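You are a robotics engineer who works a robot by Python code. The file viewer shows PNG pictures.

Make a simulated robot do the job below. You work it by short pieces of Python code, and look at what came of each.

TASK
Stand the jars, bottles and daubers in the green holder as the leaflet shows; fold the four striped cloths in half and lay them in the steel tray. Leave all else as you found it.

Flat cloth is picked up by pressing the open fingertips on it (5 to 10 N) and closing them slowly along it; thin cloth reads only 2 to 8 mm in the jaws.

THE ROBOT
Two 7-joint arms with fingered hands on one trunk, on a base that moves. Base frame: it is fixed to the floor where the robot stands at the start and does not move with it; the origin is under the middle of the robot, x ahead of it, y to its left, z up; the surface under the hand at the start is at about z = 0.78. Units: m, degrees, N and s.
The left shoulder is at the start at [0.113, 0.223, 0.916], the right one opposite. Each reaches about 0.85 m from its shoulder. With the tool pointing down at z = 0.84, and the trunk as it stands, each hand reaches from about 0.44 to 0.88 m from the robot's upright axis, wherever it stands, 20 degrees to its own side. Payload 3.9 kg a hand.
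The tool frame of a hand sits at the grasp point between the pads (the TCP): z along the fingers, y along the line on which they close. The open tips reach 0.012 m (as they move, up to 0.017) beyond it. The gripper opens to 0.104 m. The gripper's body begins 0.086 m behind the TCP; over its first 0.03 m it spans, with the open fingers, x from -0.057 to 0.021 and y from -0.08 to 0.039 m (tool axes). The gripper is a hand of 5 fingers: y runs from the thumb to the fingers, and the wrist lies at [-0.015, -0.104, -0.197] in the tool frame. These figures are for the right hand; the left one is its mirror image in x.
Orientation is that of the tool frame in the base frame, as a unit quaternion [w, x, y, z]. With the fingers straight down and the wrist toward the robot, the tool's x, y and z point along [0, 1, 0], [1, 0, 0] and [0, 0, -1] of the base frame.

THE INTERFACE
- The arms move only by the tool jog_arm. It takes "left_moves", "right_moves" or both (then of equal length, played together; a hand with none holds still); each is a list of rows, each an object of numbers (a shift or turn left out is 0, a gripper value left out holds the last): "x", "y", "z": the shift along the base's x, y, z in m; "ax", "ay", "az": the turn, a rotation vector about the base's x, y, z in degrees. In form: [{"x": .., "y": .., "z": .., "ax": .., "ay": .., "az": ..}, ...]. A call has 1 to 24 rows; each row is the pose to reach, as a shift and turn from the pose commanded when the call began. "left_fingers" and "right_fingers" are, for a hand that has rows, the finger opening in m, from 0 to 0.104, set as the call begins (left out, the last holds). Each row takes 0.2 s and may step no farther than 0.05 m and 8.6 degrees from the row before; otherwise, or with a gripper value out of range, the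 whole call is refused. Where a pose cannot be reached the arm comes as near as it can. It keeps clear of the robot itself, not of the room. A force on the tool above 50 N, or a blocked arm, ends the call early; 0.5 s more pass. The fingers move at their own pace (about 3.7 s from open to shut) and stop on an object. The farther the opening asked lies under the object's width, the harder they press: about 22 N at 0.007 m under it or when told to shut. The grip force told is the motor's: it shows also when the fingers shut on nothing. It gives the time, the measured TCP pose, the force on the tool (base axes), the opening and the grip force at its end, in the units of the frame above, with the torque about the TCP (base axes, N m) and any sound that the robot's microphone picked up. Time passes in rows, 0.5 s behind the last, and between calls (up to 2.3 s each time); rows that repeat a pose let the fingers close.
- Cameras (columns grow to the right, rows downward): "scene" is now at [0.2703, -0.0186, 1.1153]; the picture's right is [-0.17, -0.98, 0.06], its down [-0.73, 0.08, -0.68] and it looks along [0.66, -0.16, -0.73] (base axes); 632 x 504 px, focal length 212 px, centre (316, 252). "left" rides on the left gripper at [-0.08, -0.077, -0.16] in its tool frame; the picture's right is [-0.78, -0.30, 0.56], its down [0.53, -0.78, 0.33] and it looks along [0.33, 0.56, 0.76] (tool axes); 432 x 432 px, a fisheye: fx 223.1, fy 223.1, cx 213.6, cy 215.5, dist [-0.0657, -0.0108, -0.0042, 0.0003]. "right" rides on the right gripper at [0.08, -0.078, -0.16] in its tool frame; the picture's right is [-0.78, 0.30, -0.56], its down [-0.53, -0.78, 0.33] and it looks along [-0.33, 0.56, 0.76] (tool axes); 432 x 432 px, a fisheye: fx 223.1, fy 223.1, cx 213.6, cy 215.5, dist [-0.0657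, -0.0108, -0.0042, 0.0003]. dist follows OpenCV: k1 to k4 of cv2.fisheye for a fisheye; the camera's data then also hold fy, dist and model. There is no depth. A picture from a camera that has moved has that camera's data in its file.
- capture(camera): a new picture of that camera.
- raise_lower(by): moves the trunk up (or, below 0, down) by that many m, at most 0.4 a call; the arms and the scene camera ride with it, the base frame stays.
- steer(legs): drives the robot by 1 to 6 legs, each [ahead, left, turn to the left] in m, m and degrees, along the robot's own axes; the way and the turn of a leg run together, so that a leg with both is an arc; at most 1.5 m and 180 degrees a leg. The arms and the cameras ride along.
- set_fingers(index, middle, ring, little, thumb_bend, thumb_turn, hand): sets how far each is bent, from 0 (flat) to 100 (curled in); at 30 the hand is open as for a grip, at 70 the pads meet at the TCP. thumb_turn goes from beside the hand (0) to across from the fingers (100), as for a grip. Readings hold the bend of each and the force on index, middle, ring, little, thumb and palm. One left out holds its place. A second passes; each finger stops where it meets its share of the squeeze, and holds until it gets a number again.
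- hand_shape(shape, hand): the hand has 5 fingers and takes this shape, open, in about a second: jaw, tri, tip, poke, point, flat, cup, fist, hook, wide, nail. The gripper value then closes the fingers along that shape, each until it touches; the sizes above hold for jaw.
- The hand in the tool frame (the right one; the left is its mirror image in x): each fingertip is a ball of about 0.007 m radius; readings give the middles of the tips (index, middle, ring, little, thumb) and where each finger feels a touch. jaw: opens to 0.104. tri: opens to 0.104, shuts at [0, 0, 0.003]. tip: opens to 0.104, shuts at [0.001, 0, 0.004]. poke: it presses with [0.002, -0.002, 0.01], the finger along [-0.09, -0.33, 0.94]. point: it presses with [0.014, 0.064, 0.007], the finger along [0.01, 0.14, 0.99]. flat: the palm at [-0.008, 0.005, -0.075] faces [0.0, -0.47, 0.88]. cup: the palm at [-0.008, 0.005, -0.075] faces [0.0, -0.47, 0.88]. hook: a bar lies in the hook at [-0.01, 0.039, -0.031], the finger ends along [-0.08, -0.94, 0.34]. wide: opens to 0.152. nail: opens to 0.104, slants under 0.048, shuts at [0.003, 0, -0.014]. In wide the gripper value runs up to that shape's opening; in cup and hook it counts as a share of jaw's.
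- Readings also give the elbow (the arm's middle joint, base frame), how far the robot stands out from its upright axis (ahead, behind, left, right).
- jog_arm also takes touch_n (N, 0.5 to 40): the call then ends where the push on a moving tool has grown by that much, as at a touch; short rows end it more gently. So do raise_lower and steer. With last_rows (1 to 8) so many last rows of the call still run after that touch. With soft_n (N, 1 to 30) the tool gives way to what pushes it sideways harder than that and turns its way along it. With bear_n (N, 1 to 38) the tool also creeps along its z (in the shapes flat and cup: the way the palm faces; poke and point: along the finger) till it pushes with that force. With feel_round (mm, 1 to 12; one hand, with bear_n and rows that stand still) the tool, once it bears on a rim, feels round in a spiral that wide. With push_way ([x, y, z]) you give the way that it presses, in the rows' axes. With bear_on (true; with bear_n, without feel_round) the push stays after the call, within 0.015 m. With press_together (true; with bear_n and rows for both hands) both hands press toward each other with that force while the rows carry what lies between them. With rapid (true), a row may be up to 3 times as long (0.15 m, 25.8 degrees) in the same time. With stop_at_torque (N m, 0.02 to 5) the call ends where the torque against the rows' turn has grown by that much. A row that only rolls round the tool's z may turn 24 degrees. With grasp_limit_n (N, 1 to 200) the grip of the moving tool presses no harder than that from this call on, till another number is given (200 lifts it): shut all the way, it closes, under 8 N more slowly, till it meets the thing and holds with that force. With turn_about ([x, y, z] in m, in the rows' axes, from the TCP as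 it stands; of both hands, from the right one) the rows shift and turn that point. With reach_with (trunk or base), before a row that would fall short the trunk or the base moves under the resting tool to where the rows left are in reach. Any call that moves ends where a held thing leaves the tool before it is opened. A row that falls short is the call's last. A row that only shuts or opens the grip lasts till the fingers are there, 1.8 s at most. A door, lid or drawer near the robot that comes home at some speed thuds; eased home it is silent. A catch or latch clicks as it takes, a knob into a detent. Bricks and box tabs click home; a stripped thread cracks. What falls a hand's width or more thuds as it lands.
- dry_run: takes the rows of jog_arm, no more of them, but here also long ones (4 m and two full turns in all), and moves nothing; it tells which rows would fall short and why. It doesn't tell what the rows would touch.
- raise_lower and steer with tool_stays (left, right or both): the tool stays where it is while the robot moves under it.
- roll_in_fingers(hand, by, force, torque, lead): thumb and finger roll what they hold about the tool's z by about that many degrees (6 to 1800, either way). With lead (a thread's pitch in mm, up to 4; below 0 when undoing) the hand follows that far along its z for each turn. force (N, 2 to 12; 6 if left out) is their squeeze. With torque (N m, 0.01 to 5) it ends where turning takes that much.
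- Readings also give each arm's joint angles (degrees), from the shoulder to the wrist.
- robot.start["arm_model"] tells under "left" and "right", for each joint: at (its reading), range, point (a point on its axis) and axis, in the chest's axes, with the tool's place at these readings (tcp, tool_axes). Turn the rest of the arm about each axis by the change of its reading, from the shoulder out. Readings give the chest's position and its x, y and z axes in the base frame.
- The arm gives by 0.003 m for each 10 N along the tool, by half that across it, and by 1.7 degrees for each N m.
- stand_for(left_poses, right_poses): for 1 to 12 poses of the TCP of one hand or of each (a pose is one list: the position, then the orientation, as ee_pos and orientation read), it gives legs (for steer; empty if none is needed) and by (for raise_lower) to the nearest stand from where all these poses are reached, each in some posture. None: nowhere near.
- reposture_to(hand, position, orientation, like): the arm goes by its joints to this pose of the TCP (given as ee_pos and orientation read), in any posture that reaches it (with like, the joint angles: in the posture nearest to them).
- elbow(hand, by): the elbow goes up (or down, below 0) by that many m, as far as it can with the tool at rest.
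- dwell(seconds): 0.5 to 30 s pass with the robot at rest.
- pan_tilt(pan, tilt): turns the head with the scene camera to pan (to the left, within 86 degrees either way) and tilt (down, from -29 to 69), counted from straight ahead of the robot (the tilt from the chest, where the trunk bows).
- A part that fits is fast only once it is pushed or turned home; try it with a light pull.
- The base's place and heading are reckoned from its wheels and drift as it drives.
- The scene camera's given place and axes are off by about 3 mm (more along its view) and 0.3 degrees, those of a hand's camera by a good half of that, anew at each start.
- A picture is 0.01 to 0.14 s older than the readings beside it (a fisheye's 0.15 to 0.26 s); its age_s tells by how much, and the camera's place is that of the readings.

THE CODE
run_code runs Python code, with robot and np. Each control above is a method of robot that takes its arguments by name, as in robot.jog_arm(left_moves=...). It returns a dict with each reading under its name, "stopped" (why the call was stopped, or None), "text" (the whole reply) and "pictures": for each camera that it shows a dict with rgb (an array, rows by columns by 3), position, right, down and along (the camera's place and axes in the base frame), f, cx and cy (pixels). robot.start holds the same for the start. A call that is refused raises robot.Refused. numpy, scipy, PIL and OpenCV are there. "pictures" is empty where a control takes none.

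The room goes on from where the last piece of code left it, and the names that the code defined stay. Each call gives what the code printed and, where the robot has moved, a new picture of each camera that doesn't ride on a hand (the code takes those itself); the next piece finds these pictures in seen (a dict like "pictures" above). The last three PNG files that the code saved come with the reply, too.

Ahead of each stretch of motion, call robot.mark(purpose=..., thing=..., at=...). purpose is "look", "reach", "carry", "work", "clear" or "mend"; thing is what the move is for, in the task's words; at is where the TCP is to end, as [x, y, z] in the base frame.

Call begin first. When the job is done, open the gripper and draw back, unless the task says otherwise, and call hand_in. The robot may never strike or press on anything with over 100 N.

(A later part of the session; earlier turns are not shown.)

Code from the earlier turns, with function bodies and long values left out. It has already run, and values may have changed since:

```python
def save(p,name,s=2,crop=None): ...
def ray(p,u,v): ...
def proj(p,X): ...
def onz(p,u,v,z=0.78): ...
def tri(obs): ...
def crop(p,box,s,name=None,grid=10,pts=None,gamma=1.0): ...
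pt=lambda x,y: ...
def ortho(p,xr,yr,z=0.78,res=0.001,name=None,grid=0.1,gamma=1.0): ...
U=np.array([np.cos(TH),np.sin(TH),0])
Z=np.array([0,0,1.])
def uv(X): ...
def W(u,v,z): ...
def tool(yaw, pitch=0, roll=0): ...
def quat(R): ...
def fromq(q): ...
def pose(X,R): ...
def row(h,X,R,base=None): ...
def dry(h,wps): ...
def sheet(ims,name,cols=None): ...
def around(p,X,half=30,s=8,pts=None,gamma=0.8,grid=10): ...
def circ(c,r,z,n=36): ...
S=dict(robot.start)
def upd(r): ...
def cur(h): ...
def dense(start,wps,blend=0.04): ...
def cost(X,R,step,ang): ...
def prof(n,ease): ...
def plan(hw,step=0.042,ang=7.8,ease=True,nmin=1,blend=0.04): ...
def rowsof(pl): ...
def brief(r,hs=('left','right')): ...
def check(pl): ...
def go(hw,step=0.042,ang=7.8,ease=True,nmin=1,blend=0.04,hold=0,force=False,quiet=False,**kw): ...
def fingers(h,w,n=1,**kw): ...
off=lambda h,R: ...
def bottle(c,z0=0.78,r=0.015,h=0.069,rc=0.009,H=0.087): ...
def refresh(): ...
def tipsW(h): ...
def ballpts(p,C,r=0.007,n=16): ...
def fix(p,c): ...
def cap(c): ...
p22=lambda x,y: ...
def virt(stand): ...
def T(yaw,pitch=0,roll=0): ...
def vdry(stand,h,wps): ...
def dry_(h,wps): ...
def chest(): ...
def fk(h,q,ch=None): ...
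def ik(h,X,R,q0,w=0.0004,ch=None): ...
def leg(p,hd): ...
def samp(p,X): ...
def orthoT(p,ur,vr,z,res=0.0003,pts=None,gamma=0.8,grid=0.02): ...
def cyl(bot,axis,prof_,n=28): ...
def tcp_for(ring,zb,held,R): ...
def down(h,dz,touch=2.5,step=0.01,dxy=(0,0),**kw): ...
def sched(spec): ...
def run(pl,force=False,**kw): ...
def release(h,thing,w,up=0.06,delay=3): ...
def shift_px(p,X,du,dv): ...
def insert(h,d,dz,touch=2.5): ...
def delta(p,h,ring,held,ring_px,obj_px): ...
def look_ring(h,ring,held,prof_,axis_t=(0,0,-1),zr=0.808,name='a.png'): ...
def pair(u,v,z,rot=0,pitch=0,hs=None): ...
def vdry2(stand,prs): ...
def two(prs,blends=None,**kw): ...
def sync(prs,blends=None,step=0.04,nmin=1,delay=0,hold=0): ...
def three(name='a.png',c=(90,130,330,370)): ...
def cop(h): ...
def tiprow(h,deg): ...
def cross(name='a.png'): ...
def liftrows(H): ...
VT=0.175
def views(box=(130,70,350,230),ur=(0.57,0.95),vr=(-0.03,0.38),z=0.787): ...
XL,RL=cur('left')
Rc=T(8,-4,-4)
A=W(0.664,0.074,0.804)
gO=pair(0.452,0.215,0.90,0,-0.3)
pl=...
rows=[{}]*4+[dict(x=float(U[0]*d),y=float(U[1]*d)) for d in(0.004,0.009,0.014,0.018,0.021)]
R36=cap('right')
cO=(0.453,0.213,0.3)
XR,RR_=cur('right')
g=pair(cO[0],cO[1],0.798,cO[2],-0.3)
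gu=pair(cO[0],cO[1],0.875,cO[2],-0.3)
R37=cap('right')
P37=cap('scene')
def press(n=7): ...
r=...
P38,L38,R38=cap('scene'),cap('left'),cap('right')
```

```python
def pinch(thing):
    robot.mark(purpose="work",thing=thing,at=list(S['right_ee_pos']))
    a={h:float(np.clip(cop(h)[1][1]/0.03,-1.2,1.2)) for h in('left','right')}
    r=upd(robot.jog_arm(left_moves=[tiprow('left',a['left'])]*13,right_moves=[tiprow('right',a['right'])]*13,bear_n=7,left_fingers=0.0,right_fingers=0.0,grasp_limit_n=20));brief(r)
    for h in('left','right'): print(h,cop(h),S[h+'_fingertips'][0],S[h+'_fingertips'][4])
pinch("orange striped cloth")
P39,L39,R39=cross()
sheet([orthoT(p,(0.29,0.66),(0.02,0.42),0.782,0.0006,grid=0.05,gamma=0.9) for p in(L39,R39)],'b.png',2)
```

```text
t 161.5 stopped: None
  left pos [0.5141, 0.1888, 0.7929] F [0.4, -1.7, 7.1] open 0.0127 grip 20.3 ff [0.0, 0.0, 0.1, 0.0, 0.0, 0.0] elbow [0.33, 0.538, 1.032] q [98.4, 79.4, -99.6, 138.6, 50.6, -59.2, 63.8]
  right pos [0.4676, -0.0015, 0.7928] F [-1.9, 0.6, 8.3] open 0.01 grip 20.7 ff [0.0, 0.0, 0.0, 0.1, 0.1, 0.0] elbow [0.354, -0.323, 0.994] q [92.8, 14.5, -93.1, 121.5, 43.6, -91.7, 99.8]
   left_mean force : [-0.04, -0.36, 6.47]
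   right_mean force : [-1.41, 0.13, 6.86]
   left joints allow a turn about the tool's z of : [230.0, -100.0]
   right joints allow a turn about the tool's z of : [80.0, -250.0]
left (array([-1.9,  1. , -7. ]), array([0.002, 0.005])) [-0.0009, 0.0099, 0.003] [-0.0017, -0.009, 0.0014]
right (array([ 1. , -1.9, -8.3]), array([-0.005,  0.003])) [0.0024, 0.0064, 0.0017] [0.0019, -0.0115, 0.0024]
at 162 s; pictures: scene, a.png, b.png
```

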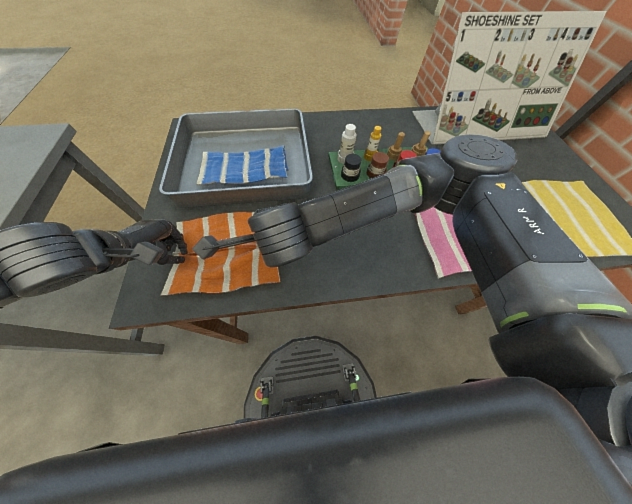

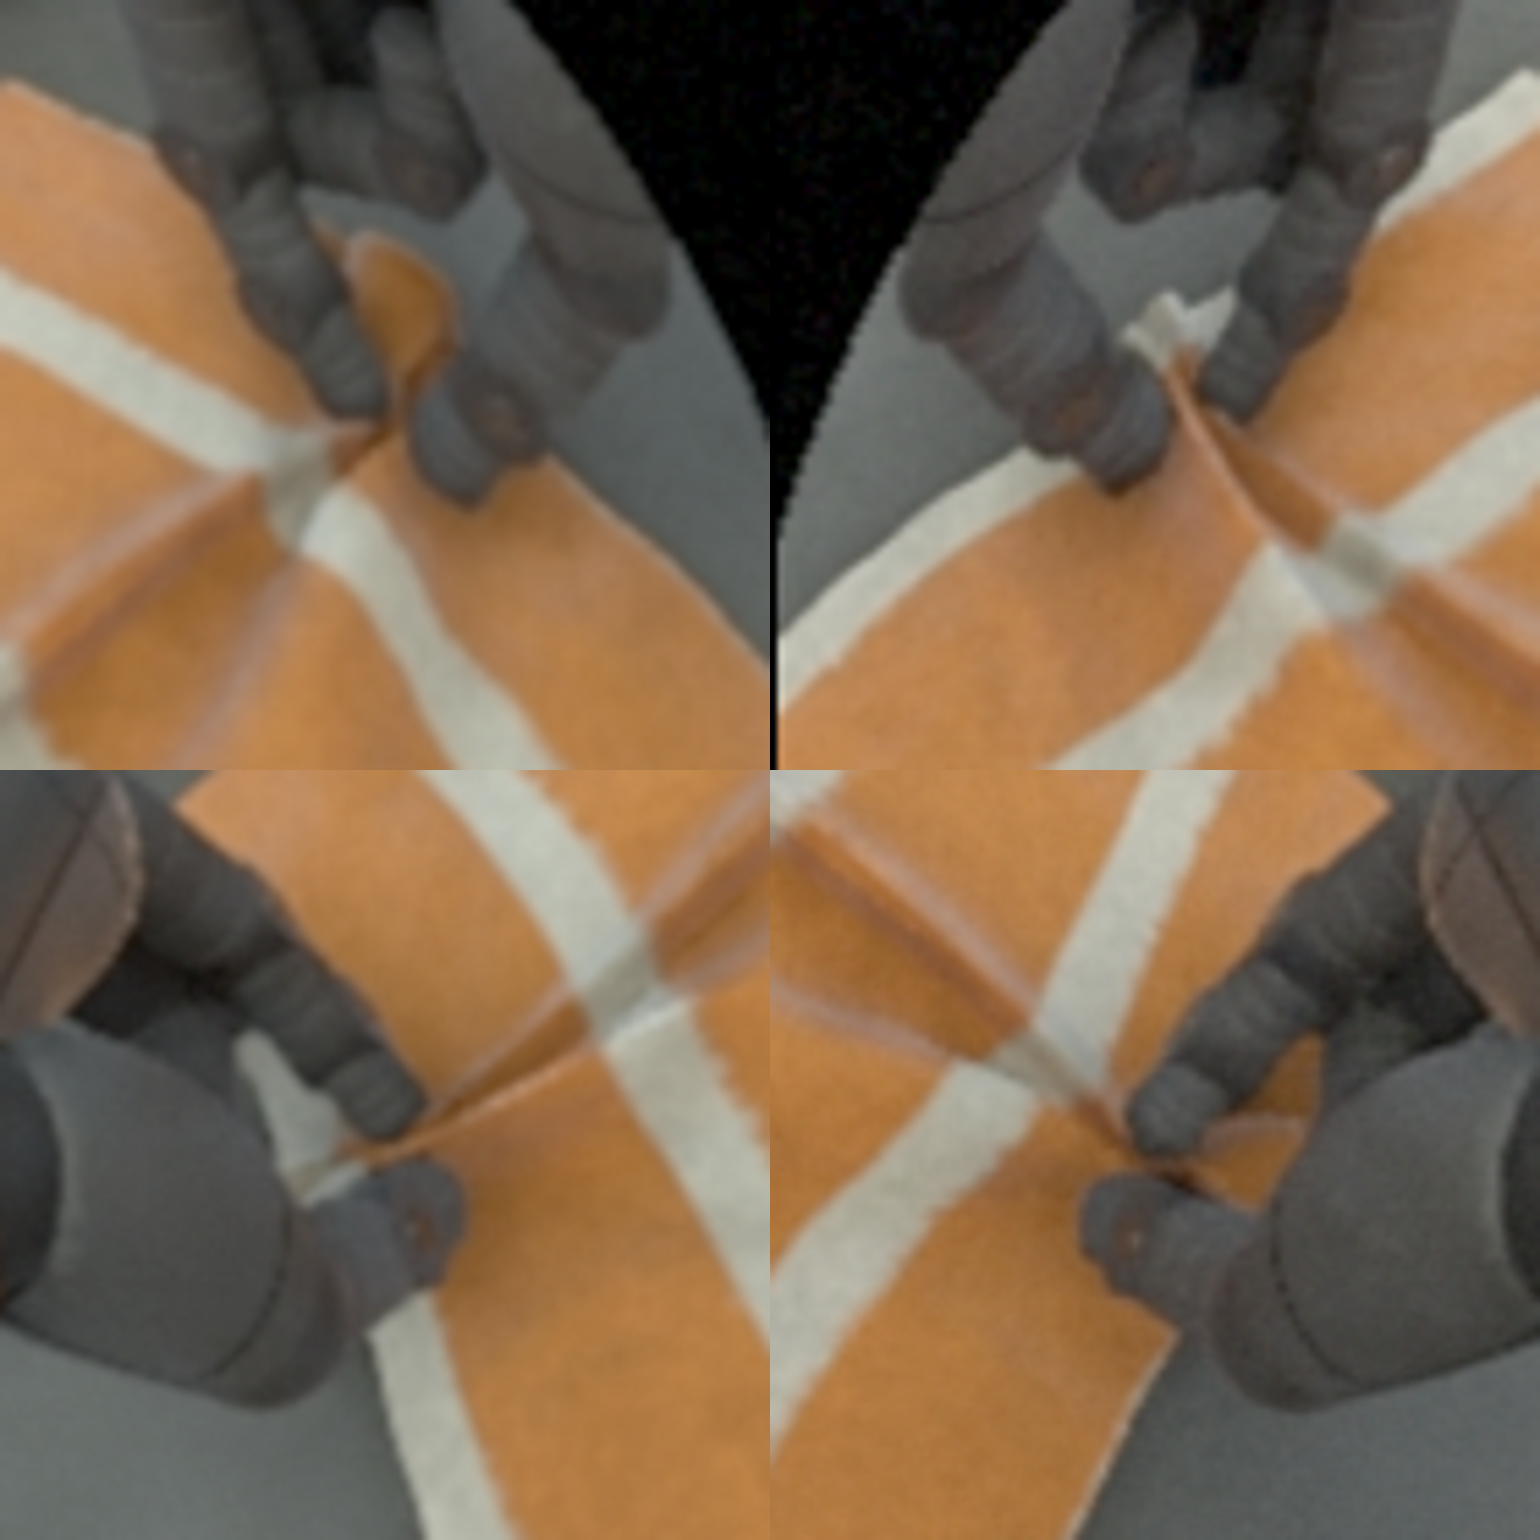

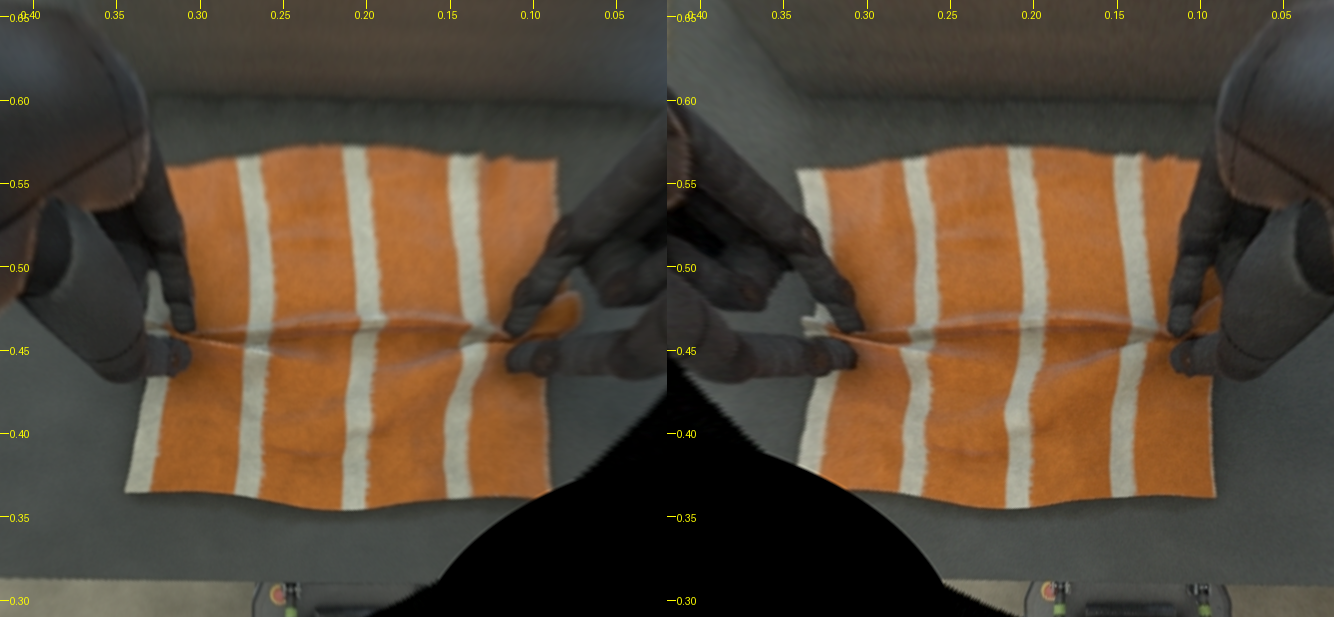

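```python
robot.mark(purpose="work",thing="orange striped cloth",at=(np.array(S['right_ee_pos'])+[0,0,0.18]).tolist())
def lift():
    rows=[dict(z=float(z),x=float(U[0]*d),y=float(U[1]*d)) for z,d in ((0.003,0),(0.009,0),(0.02,0),(0.036,0),(0.058,0),(0.084,0),(0.11,0.002),(0.135,0.008),(0.158,0.017),(0.175,0.028),(0.184,0.038))]
    r=upd(robot.jog_arm(left_moves=rows,right_moves=rows));brief(r)
    for h in('left','right'): print(h,S[h+'_fingertips'][0],S[h+'_fingertips'][4])
    P,L,R=cap('scene'),cap('left'),cap('right')
    sheet([crop(L,(110,40,432,380),2.4,grid=0,gamma=0.8),crop(R,(0,40,322,380),2.4,grid=0,gamma=0.8)],'a.png')
    c=proj(P,(cur('left')[0]+cur('right')[0])/2-[0,0,0.05]).astype(int)
    crop(P,(c[0]-110,c[1]-70,c[0]+110,c[1]+70),6,'b.png',grid=0,gamma=0.8);return P,L,R
P40,L40,R40=lift()
```

```text
t 164.8 stopped: None
  left pos [0.5511, 0.1805, 0.973] F [-0.3, -1.1, -0.2] open 0.01 grip 20.2 ff [0.1, 0.0, 0.0, 0.0, 0.1, 0.0] elbow [0.361, 0.515, 1.081] q [119.6, 71.4, -83.2, 126.2, 85.0, -79.4, 50.4]
  right pos [0.5052, -0.0108, 0.9731] F [-0.1, 1.5, -0.2] open 0.007 grip 19.7 ff [0.1, 0.0, 0.0, 0.0, 0.1, 0.0] elbow [0.355, -0.319, 1.091] q [108.8, 13.7, -73.3, 110.9, 66.7, -99.2, 85.2]
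   left joints allow a turn about the tool's z of : [200.0, -140.0]
   right joints allow a turn about the tool's z of : [120.0, -200.0]
left [-0.0009, 0.0099, 0.003] [-0.0005, -0.0083, 0.0016]
right [0.0013, 0.0065, 0.0034] [0.0013, -0.0117, 0.0017]
at 165 s; pictures: scene, a.png, b.png
```

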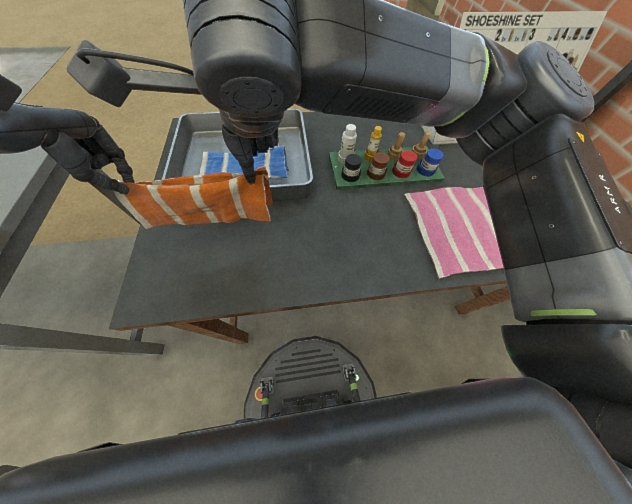

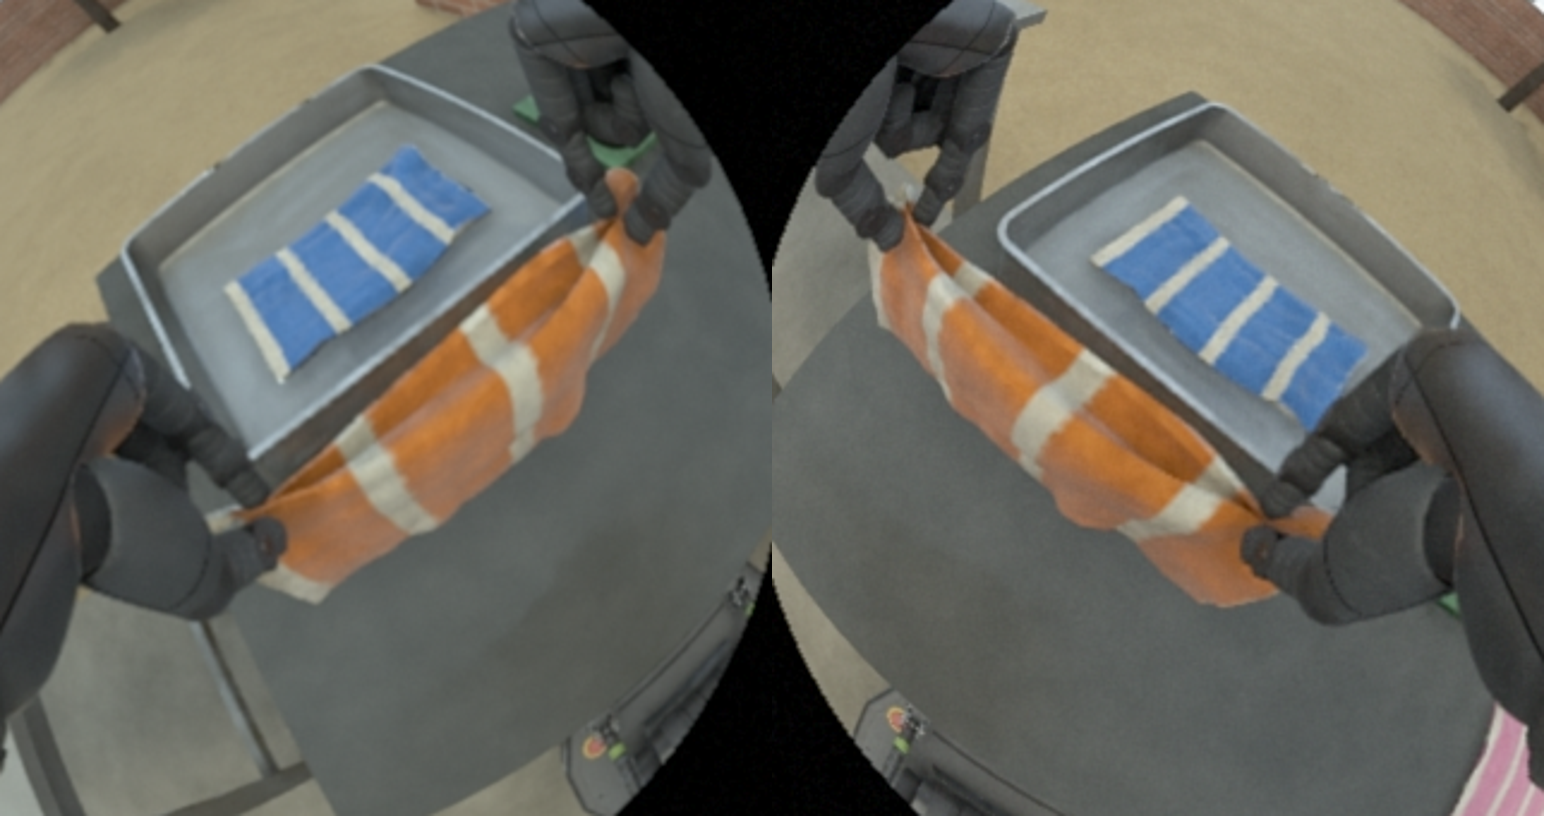

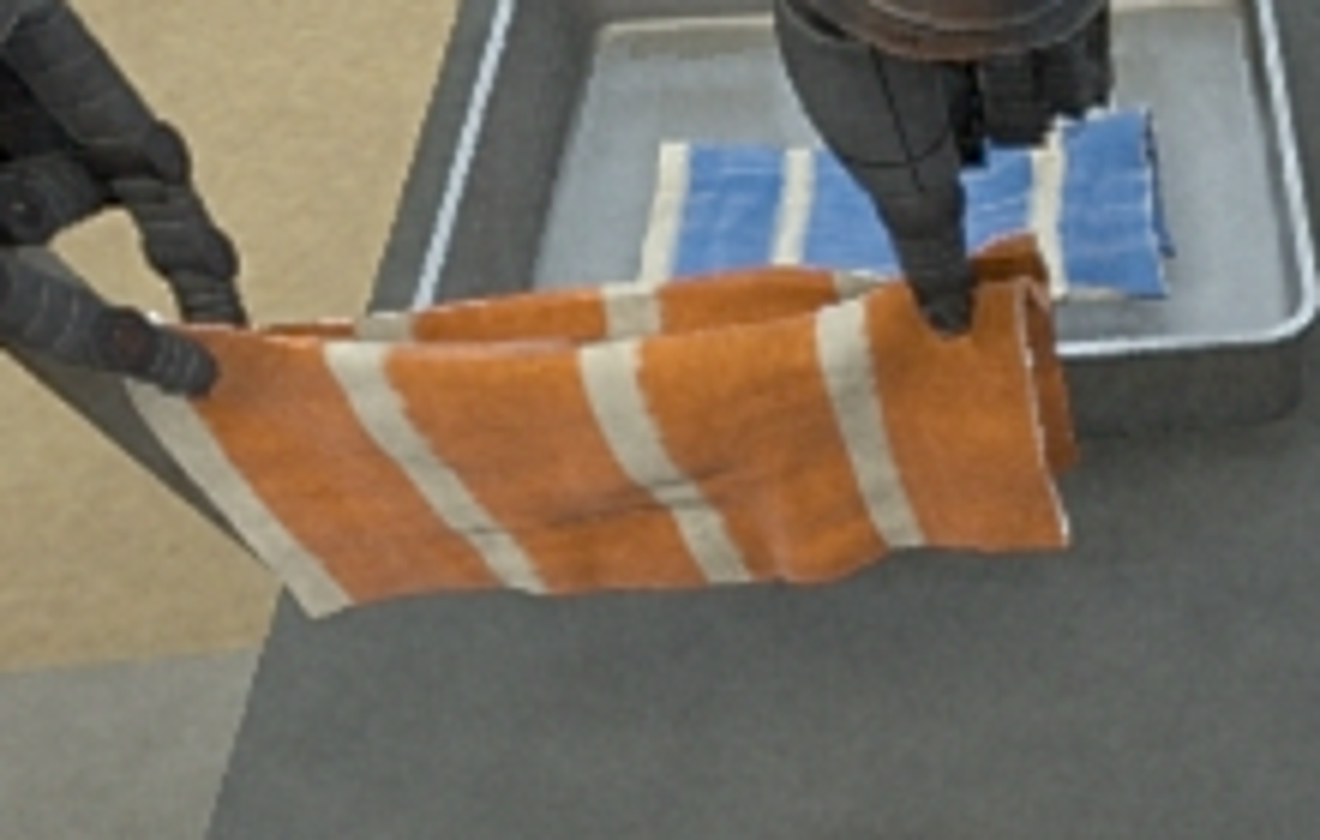

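```python
robot.mark(purpose="carry",thing="orange striped cloth",at=pair(0.738,VT,0.818)['right'][0].tolist())
hs=np.linalg.norm(cur('left')[0]-cur('right')[0])/2-0.0003;print(hs)
pl1=sync([pair(0.635,VT,0.978,hs=hs),pair(0.632,VT,0.925,hs=hs)],[0.025,0],step=0.03)
r=run(pl1)
assert not r['stopped']
r=run(sync([pair(0.616,VT,0.897,hs=hs),pair(0.66,VT,0.872,hs=hs),pair(0.705,VT,0.838,hs=hs),pair(0.738,VT,0.819,hs=hs)],[0.008,0.02,0.02,0],step=0.017))
P41,L41,R41=views(z=0.795)
```

```text
0.09806476757457419
t 167.4 stopped: None
  left pos [0.6799, 0.1085, 0.9245] F [-0.2, -1.3, -0.2] open 0.01 grip 20.1 ff [0.1, 0.0, 0.0, 0.1, 0.0, 0.0] elbow [0.442, 0.433, 1.076] q [110.6, 51.9, -88.2, 100.6, 75.2, -68.8, 45.9]
  right pos [0.631, -0.0819, 0.9248] F [0.2, 1.7, 0.5] open 0.007 grip 20.3 ff [0.0, 0.0, 0.1, 0.0, 0.1, 0.0] elbow [0.348, -0.34, 1.055] q [102.9, 17.7, -77.9, 89.9, 60.6, -82.5, 64.1]
   left joints allow a turn about the tool's z of : [120.0, -140.0]
   right joints allow a turn about the tool's z of : [100.0, -120.0]
t 170.7 stopped: None
  left pos [0.7828, 0.0826, 0.8188] F [-0.1, -1.3, 0.1] open 0.01 grip 20.2 ff [0.0, 0.1, 0.0, 0.1, 0.0, 0.1] elbow [0.48, 0.364, 1.029] q [98.4, 38.5, -90.3, 73.0, 72.8, -53.4, 33.5]
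  right pos [0.7344, -0.1078, 0.8189] F [-0.7, 1.4, 0.5] open 0.007 grip 19.7 ff [0.1, 0.1, 0.0, 0.0, 0.0, 0.0] elbow [0.369, -0.289, 1.004] q [93.9, 7.9, -81.5, 59.7, 56.2, -64.2, 49.5]
   left joints allow a turn about the tool's z of : [60.0, -100.0]
   right joints allow a turn about the tool's z of : [50.0, -60.0]
at 171 s; pictures: scene, a.png, b.png
```

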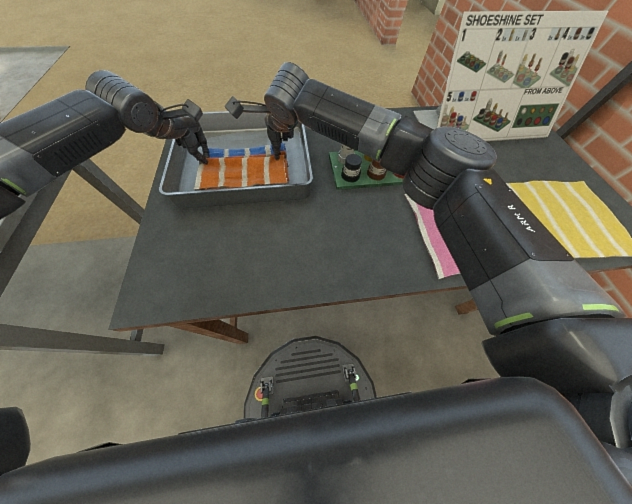

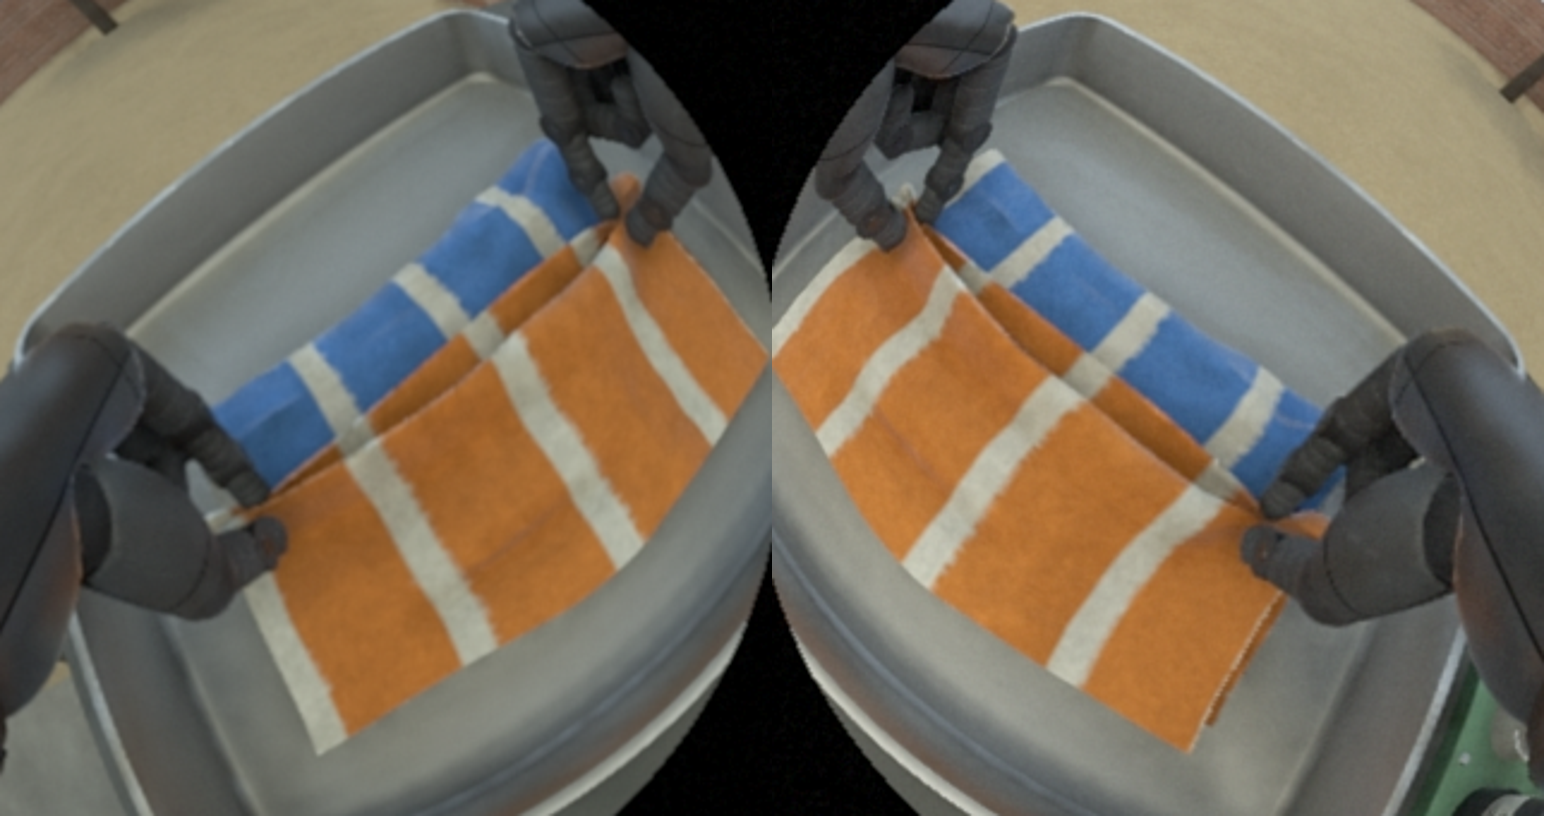

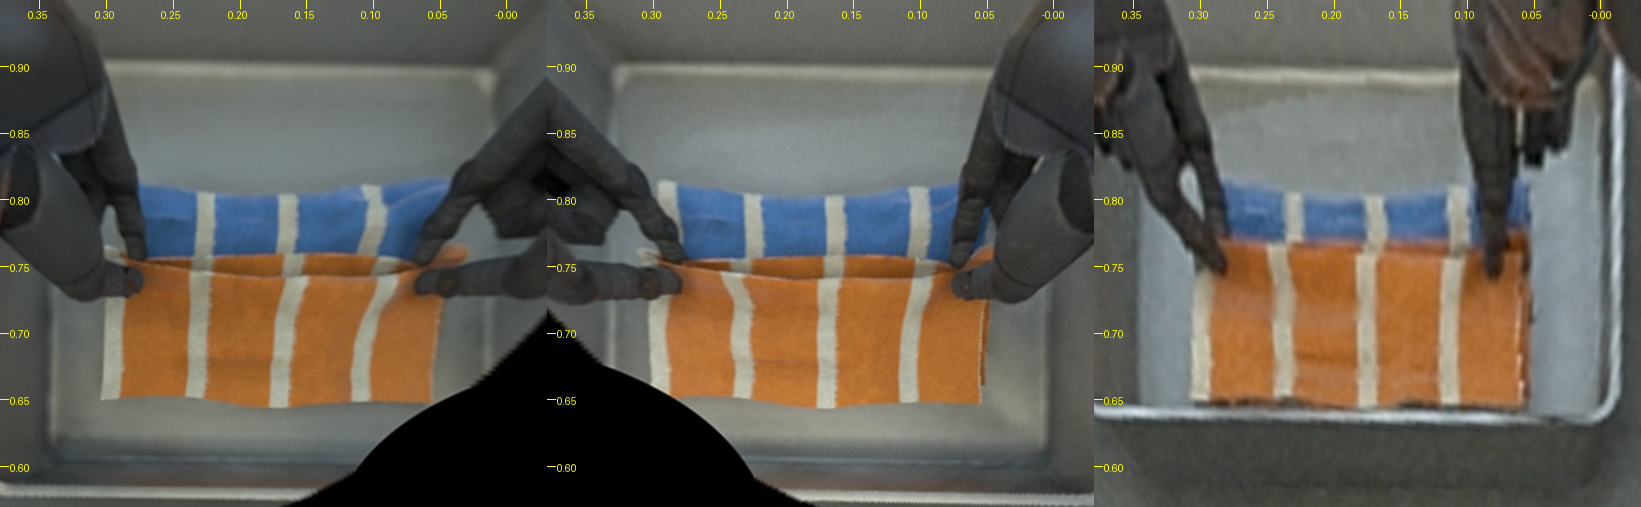

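```python
robot.mark(purpose="clear",thing="orange striped cloth",at=(np.array(S['right_ee_pos'])+[0,0,0.05]).tolist())
r=upd(robot.jog_arm(left_moves=[{}],right_moves=[{}],left_fingers=0.04,right_fingers=0.04));brief(r)
P42,L42,R42=views(z=0.80)
```

```text
t 172.7 stopped: None
  left pos [0.7832, 0.0825, 0.8185] F [-0.1, 0.0, 0.0] open 0.04 grip 0.1 ff [0.0, 0.1, 0.0, 0.0, 0.1, 0.1] elbow [0.48, 0.364, 1.028] q [98.3, 38.4, -90.3, 72.8, 72.9, -53.4, 33.4]
  right pos [0.7343, -0.1082, 0.8187] F [-0.8, 0.0, 0.4] open 0.0418 grip 0.2 ff [0.0, 0.0, 0.0, 0.0, 0.0, 0.0] elbow [0.369, -0.289, 1.004] q [93.9, 8.0, -81.5, 59.7, 56.2, -64.2, 49.4]
   left_mean force : [-0.04, -0.21, 0.12]
   right_mean force : [-0.78, 0.39, 0.48]
   left joints allow a turn about the tool's z of : [60.0, -100.0]
   right joints allow a turn about the tool's z of : [50.0, -60.0]
at 173 s; pictures: scene, a.png, b.png
```

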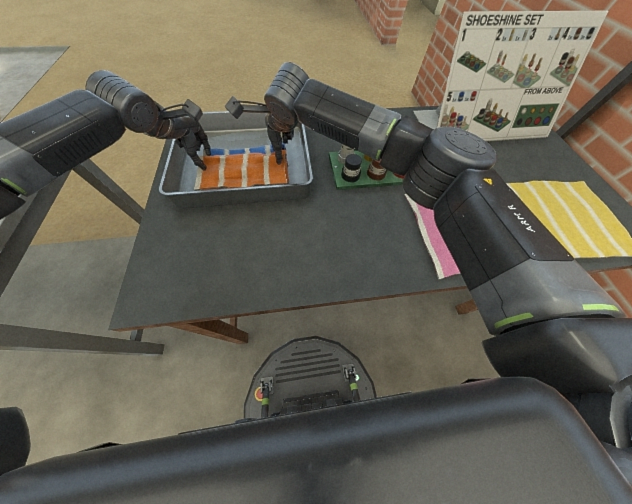

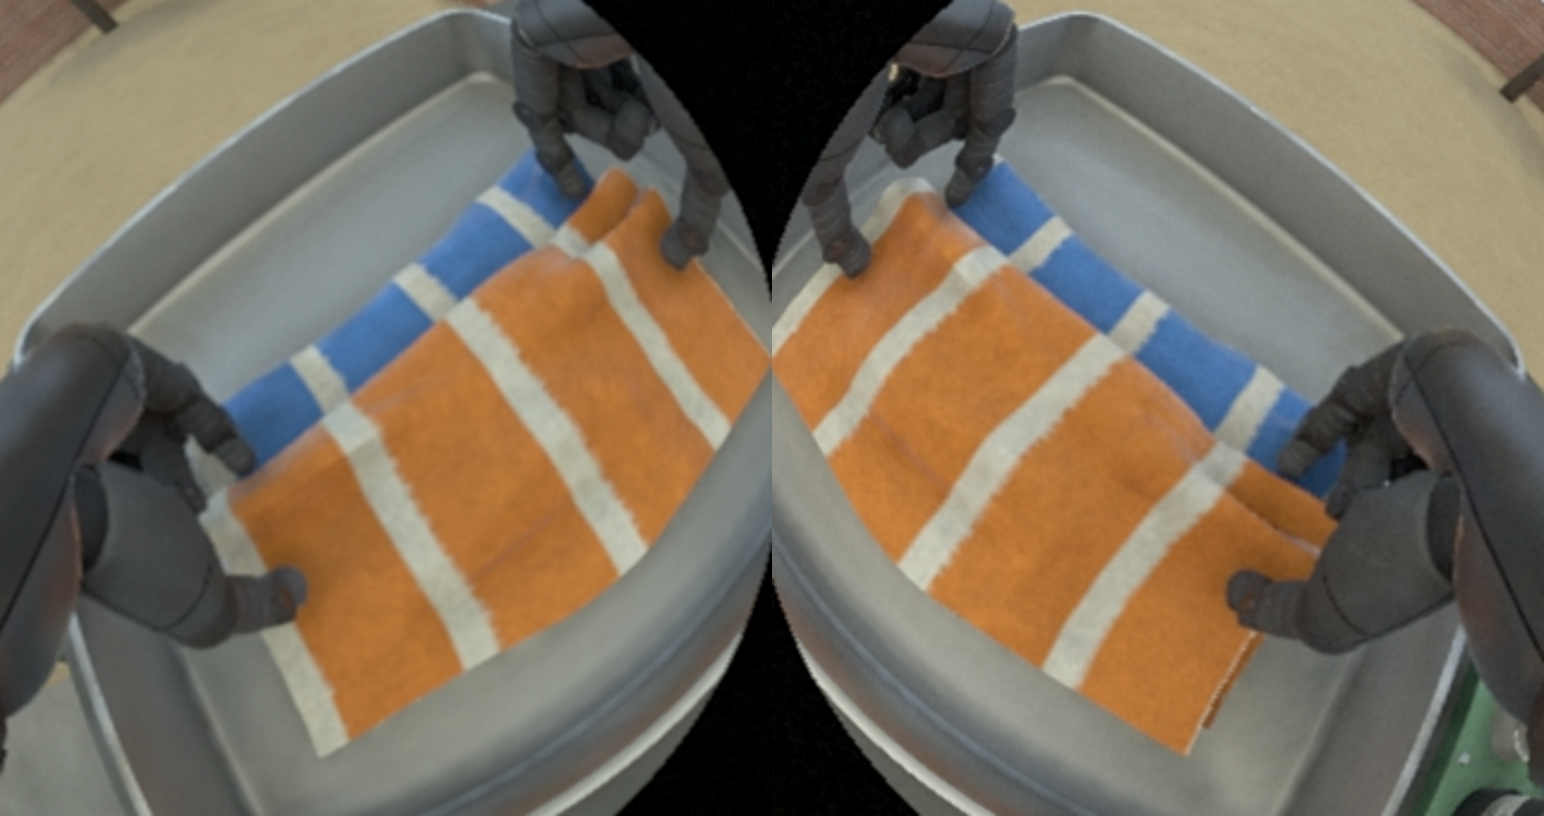

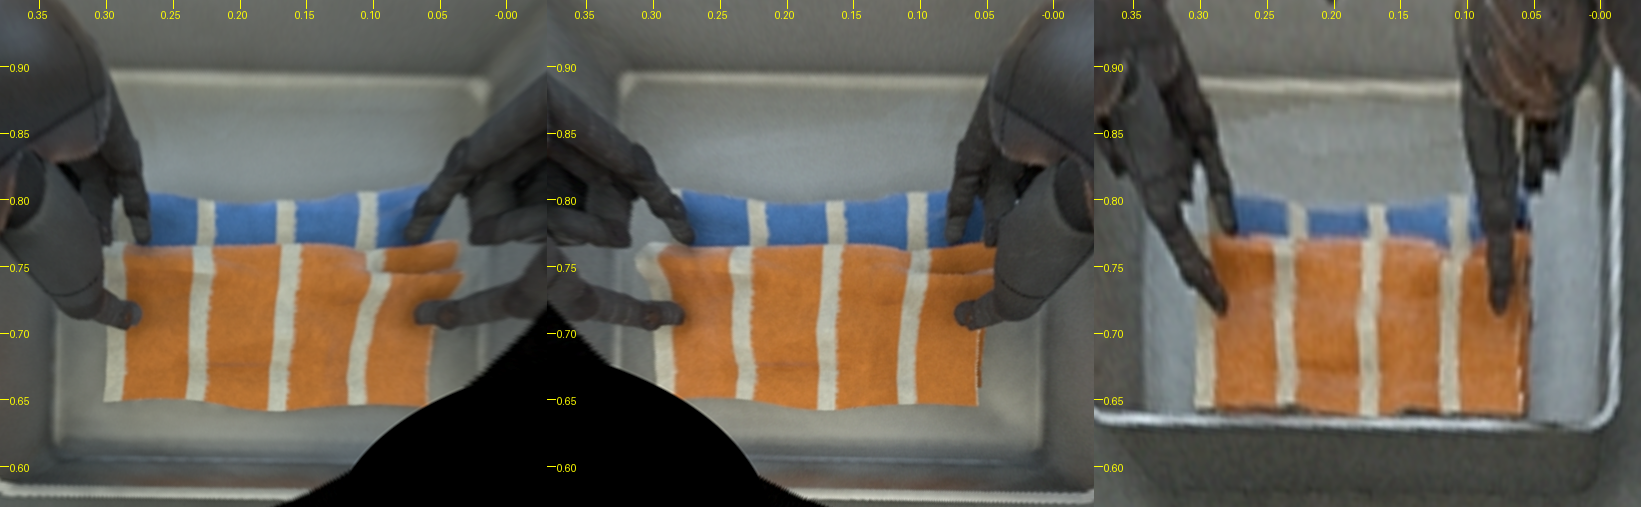

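```python
XL,RL=cur('left');XR,RR_=cur('right')
robot.mark(purpose="work",thing="orange striped cloth",at=(XR+0.037*U).tolist())
r=run(sched({'left':dict(wps=[(XL+0.026*U+0.002*Z,RL),(XL+0.026*U+0.045*Z,RL)],step=0.014,blend=0.005),
          'right':dict(wps=[(XR+0.037*U+0.001*Z,RR_),(XR+0.033*U+0.045*Z,RR_)],step=0.014,blend=0.003)}))
P43,L43,R43=views(z=0.80)
```

```text
t 175.3 stopped: None
  left pos [0.8083, 0.076, 0.8645] F [0.1, -0.1, 0.0] open 0.04 grip 0.0 ff [0.0, 0.0, 0.0, 0.0, 0.0, 0.1] elbow [0.488, 0.339, 1.048] q [102.3, 33.9, -88.6, 63.7, 78.2, -57.1, 26.5]
  right pos [0.766, -0.1156, 0.8639] F [0.0, 0.2, 0.0] open 0.0418 grip 0.1 ff [0.0, 0.1, 0.1, 0.0, 0.0, 0.0] elbow [0.38, -0.257, 1.029] q [98.0, 2.0, -77.4, 45.6, 60.1, -64.6, 39.2]
   left joints allow a turn about the tool's z of : [50.0, -80.0]
   right joints allow a turn about the tool's z of : [40.0, -40.0]
at 175 s; pictures: scene, a.png, b.png
```

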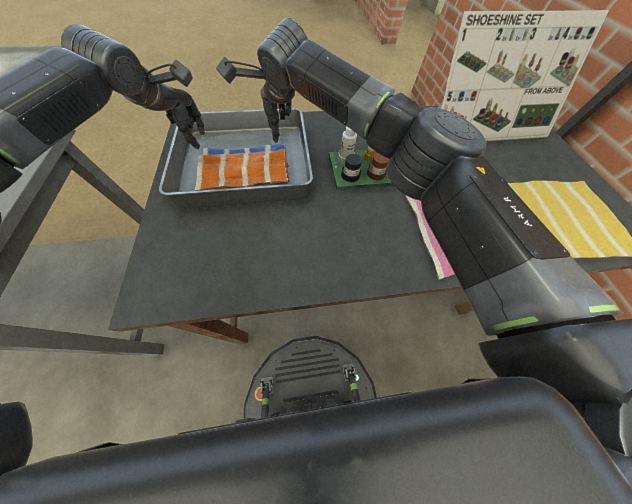

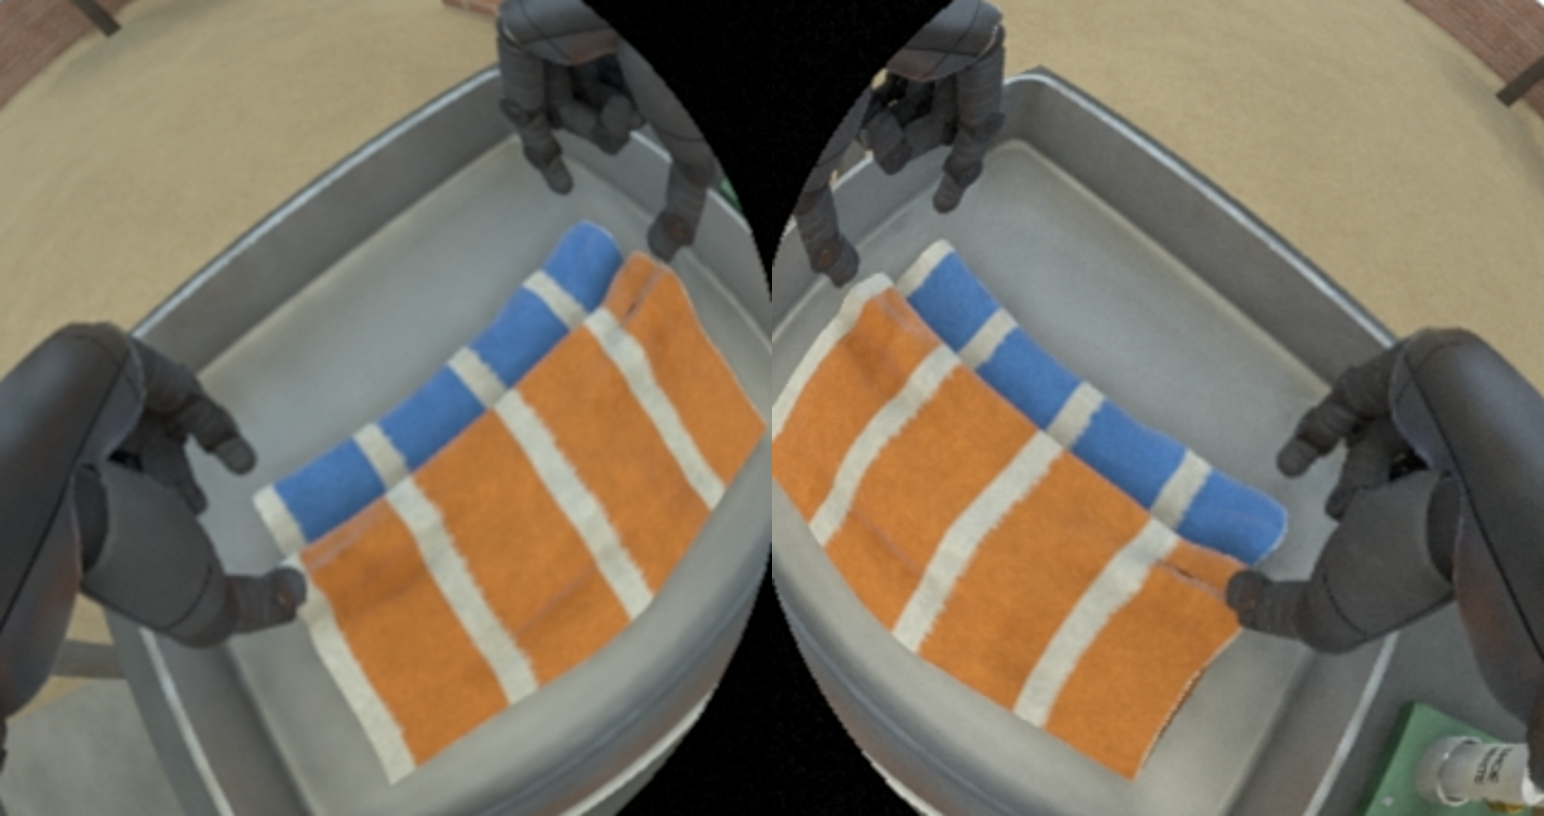

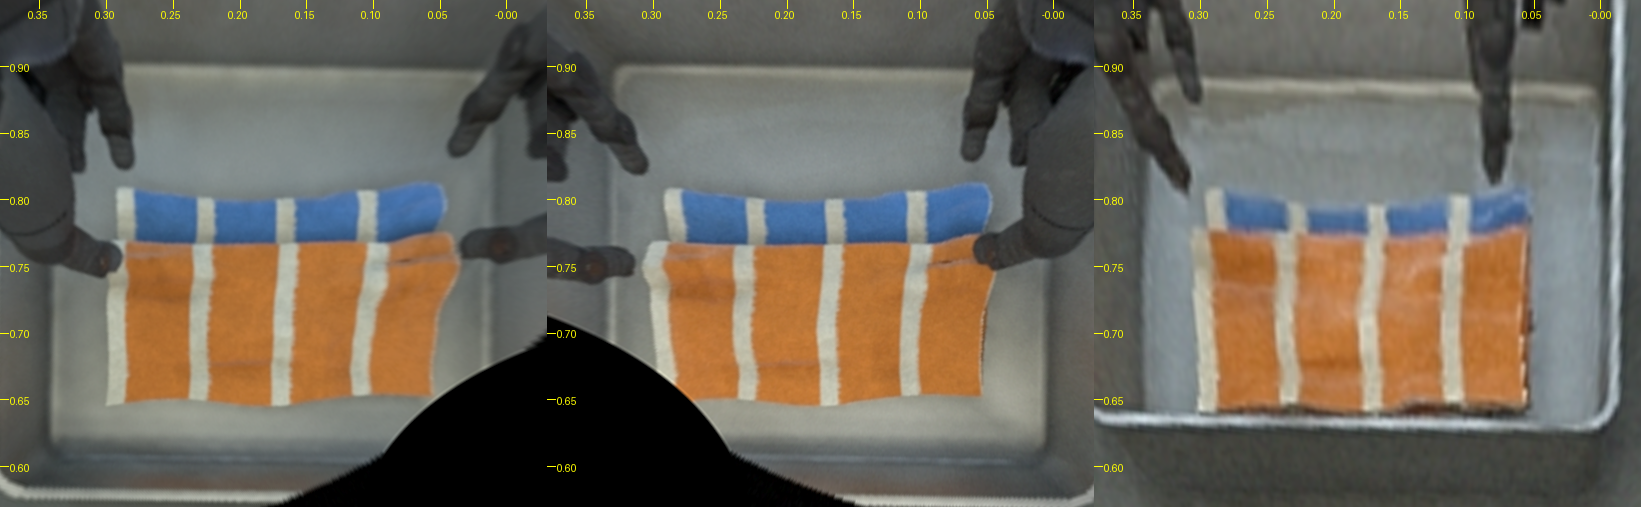

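```python
q=lambda x,y,o: (x/2.4+o[0]-.5,y/2.4+o[1]-.5)
for n,a,b in [('blue fold',(465,362),(1092-772,392)),('orange fold',(505,398),(1050-772,440)),('orange edge',(643,607),(905-772,645))]:
    X,e=tri([(L43,*q(*a,(110,40))),(R43,*q(*b,(0,40)))]);print(n,uv(X),e)
print(vdry2((0.135,0.10,0),[pair(0.60,0.05,0.98),pair(0.88,VT,0.98,0,12),pair(0.897,VT,0.90,0,12),pair(0.85,VT,0.865,0,7),pair(0.797,VT,0.828),pair(0.76,VT,0.835)]))
robot.mark(purpose="reach",thing="pink striped cloth",at=pair(0.46,-0.392,0.793)['right'][0].tolist())
r=run(sync([pair(0.68,0.14,0.915,0,-0.3),pair(0.465,-0.08,0.89,0,-0.3)],[0.05,0]),left_fingers=0.064,right_fingers=0.064)
r=upd(robot.steer(legs=[leg(W(0.04,-0.25,0),-14.3)]));brief(r);print(r['robot x, y, heading'],uv(r['robot x, y, heading'][:2]))
P44,L44,R44=cap('scene'),cap('left'),cap('right')
sheet([orthoT(p,(0.29,0.66),(-0.58,-0.2),0.782,0.0005,grid=0.02,gamma=0.9) for p in(L44,R44)],'b.png')
```

```text
blue fold [0.798  0.1653 0.7975] [array([-0.8, -1. ]), array([-0.7,  1.1])]
orange fold [0.7635 0.165  0.8075] [array([0.2, 0.2]), array([ 0.2, -0.3])]
orange edge [0.6463 0.1684 0.7941] [array([0.4, 0.4]), array([ 0.2, -0.5])]
every row is in reach
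t 178.7 stopped: None
  left pos [0.4551, -0.0968, 0.8903] F [0.1, -0.2, 0.0] open 0.0638 grip 0.1 ff [0.0, 0.0, 0.0, 0.1, 0.0, 0.1] elbow [0.494, 0.246, 1.104] q [112.1, 17.1, -91.0, 121.1, 64.0, -87.3, 99.2]
  right pos [0.4064, -0.2889, 0.8902] F [-0.3, 0.3, 0.2] open 0.062 grip 0.1 ff [0.0, 0.0, 0.1, 0.0, 0.1, 0.0] elbow [0.082, -0.51, 1.034] q [93.8, 75.0, -71.2, 136.3, 70.2, -74.8, 56.1]
   left joints allow a turn about the tool's z of : [240.0, -110.0]
   right joints allow a turn about the tool's z of : [130.0, -220.0]
t 181.4 stopped: None
  left pos [0.3788, -0.3911, 0.8902] F [-0.1, -0.1, 0.2] open 0.0638 grip 0.1 ff [0.0, 0.1, 0.0, 0.0, 0.0, 0.0] elbow [0.415, -0.047, 1.104] q [112.1, 17.1, -91.0, 121.0, 64.0, -87.4, 99.2]
  right pos [0.332, -0.5836, 0.89] F [-0.1, 0.3, 0.3] open 0.062 grip 0.1 ff [0.0, 0.0, 0.1, 0.0, 0.0, 0.1] elbow [0.009, -0.806, 1.034] q [93.7, 75.0, -71.2, 136.3, 70.2, -74.8, 56.1]
[-0.0223, -0.2521, -14.0] [ 0.0407 -0.2498  0.    ]
at 181 s; pictures: scene, b.png
```

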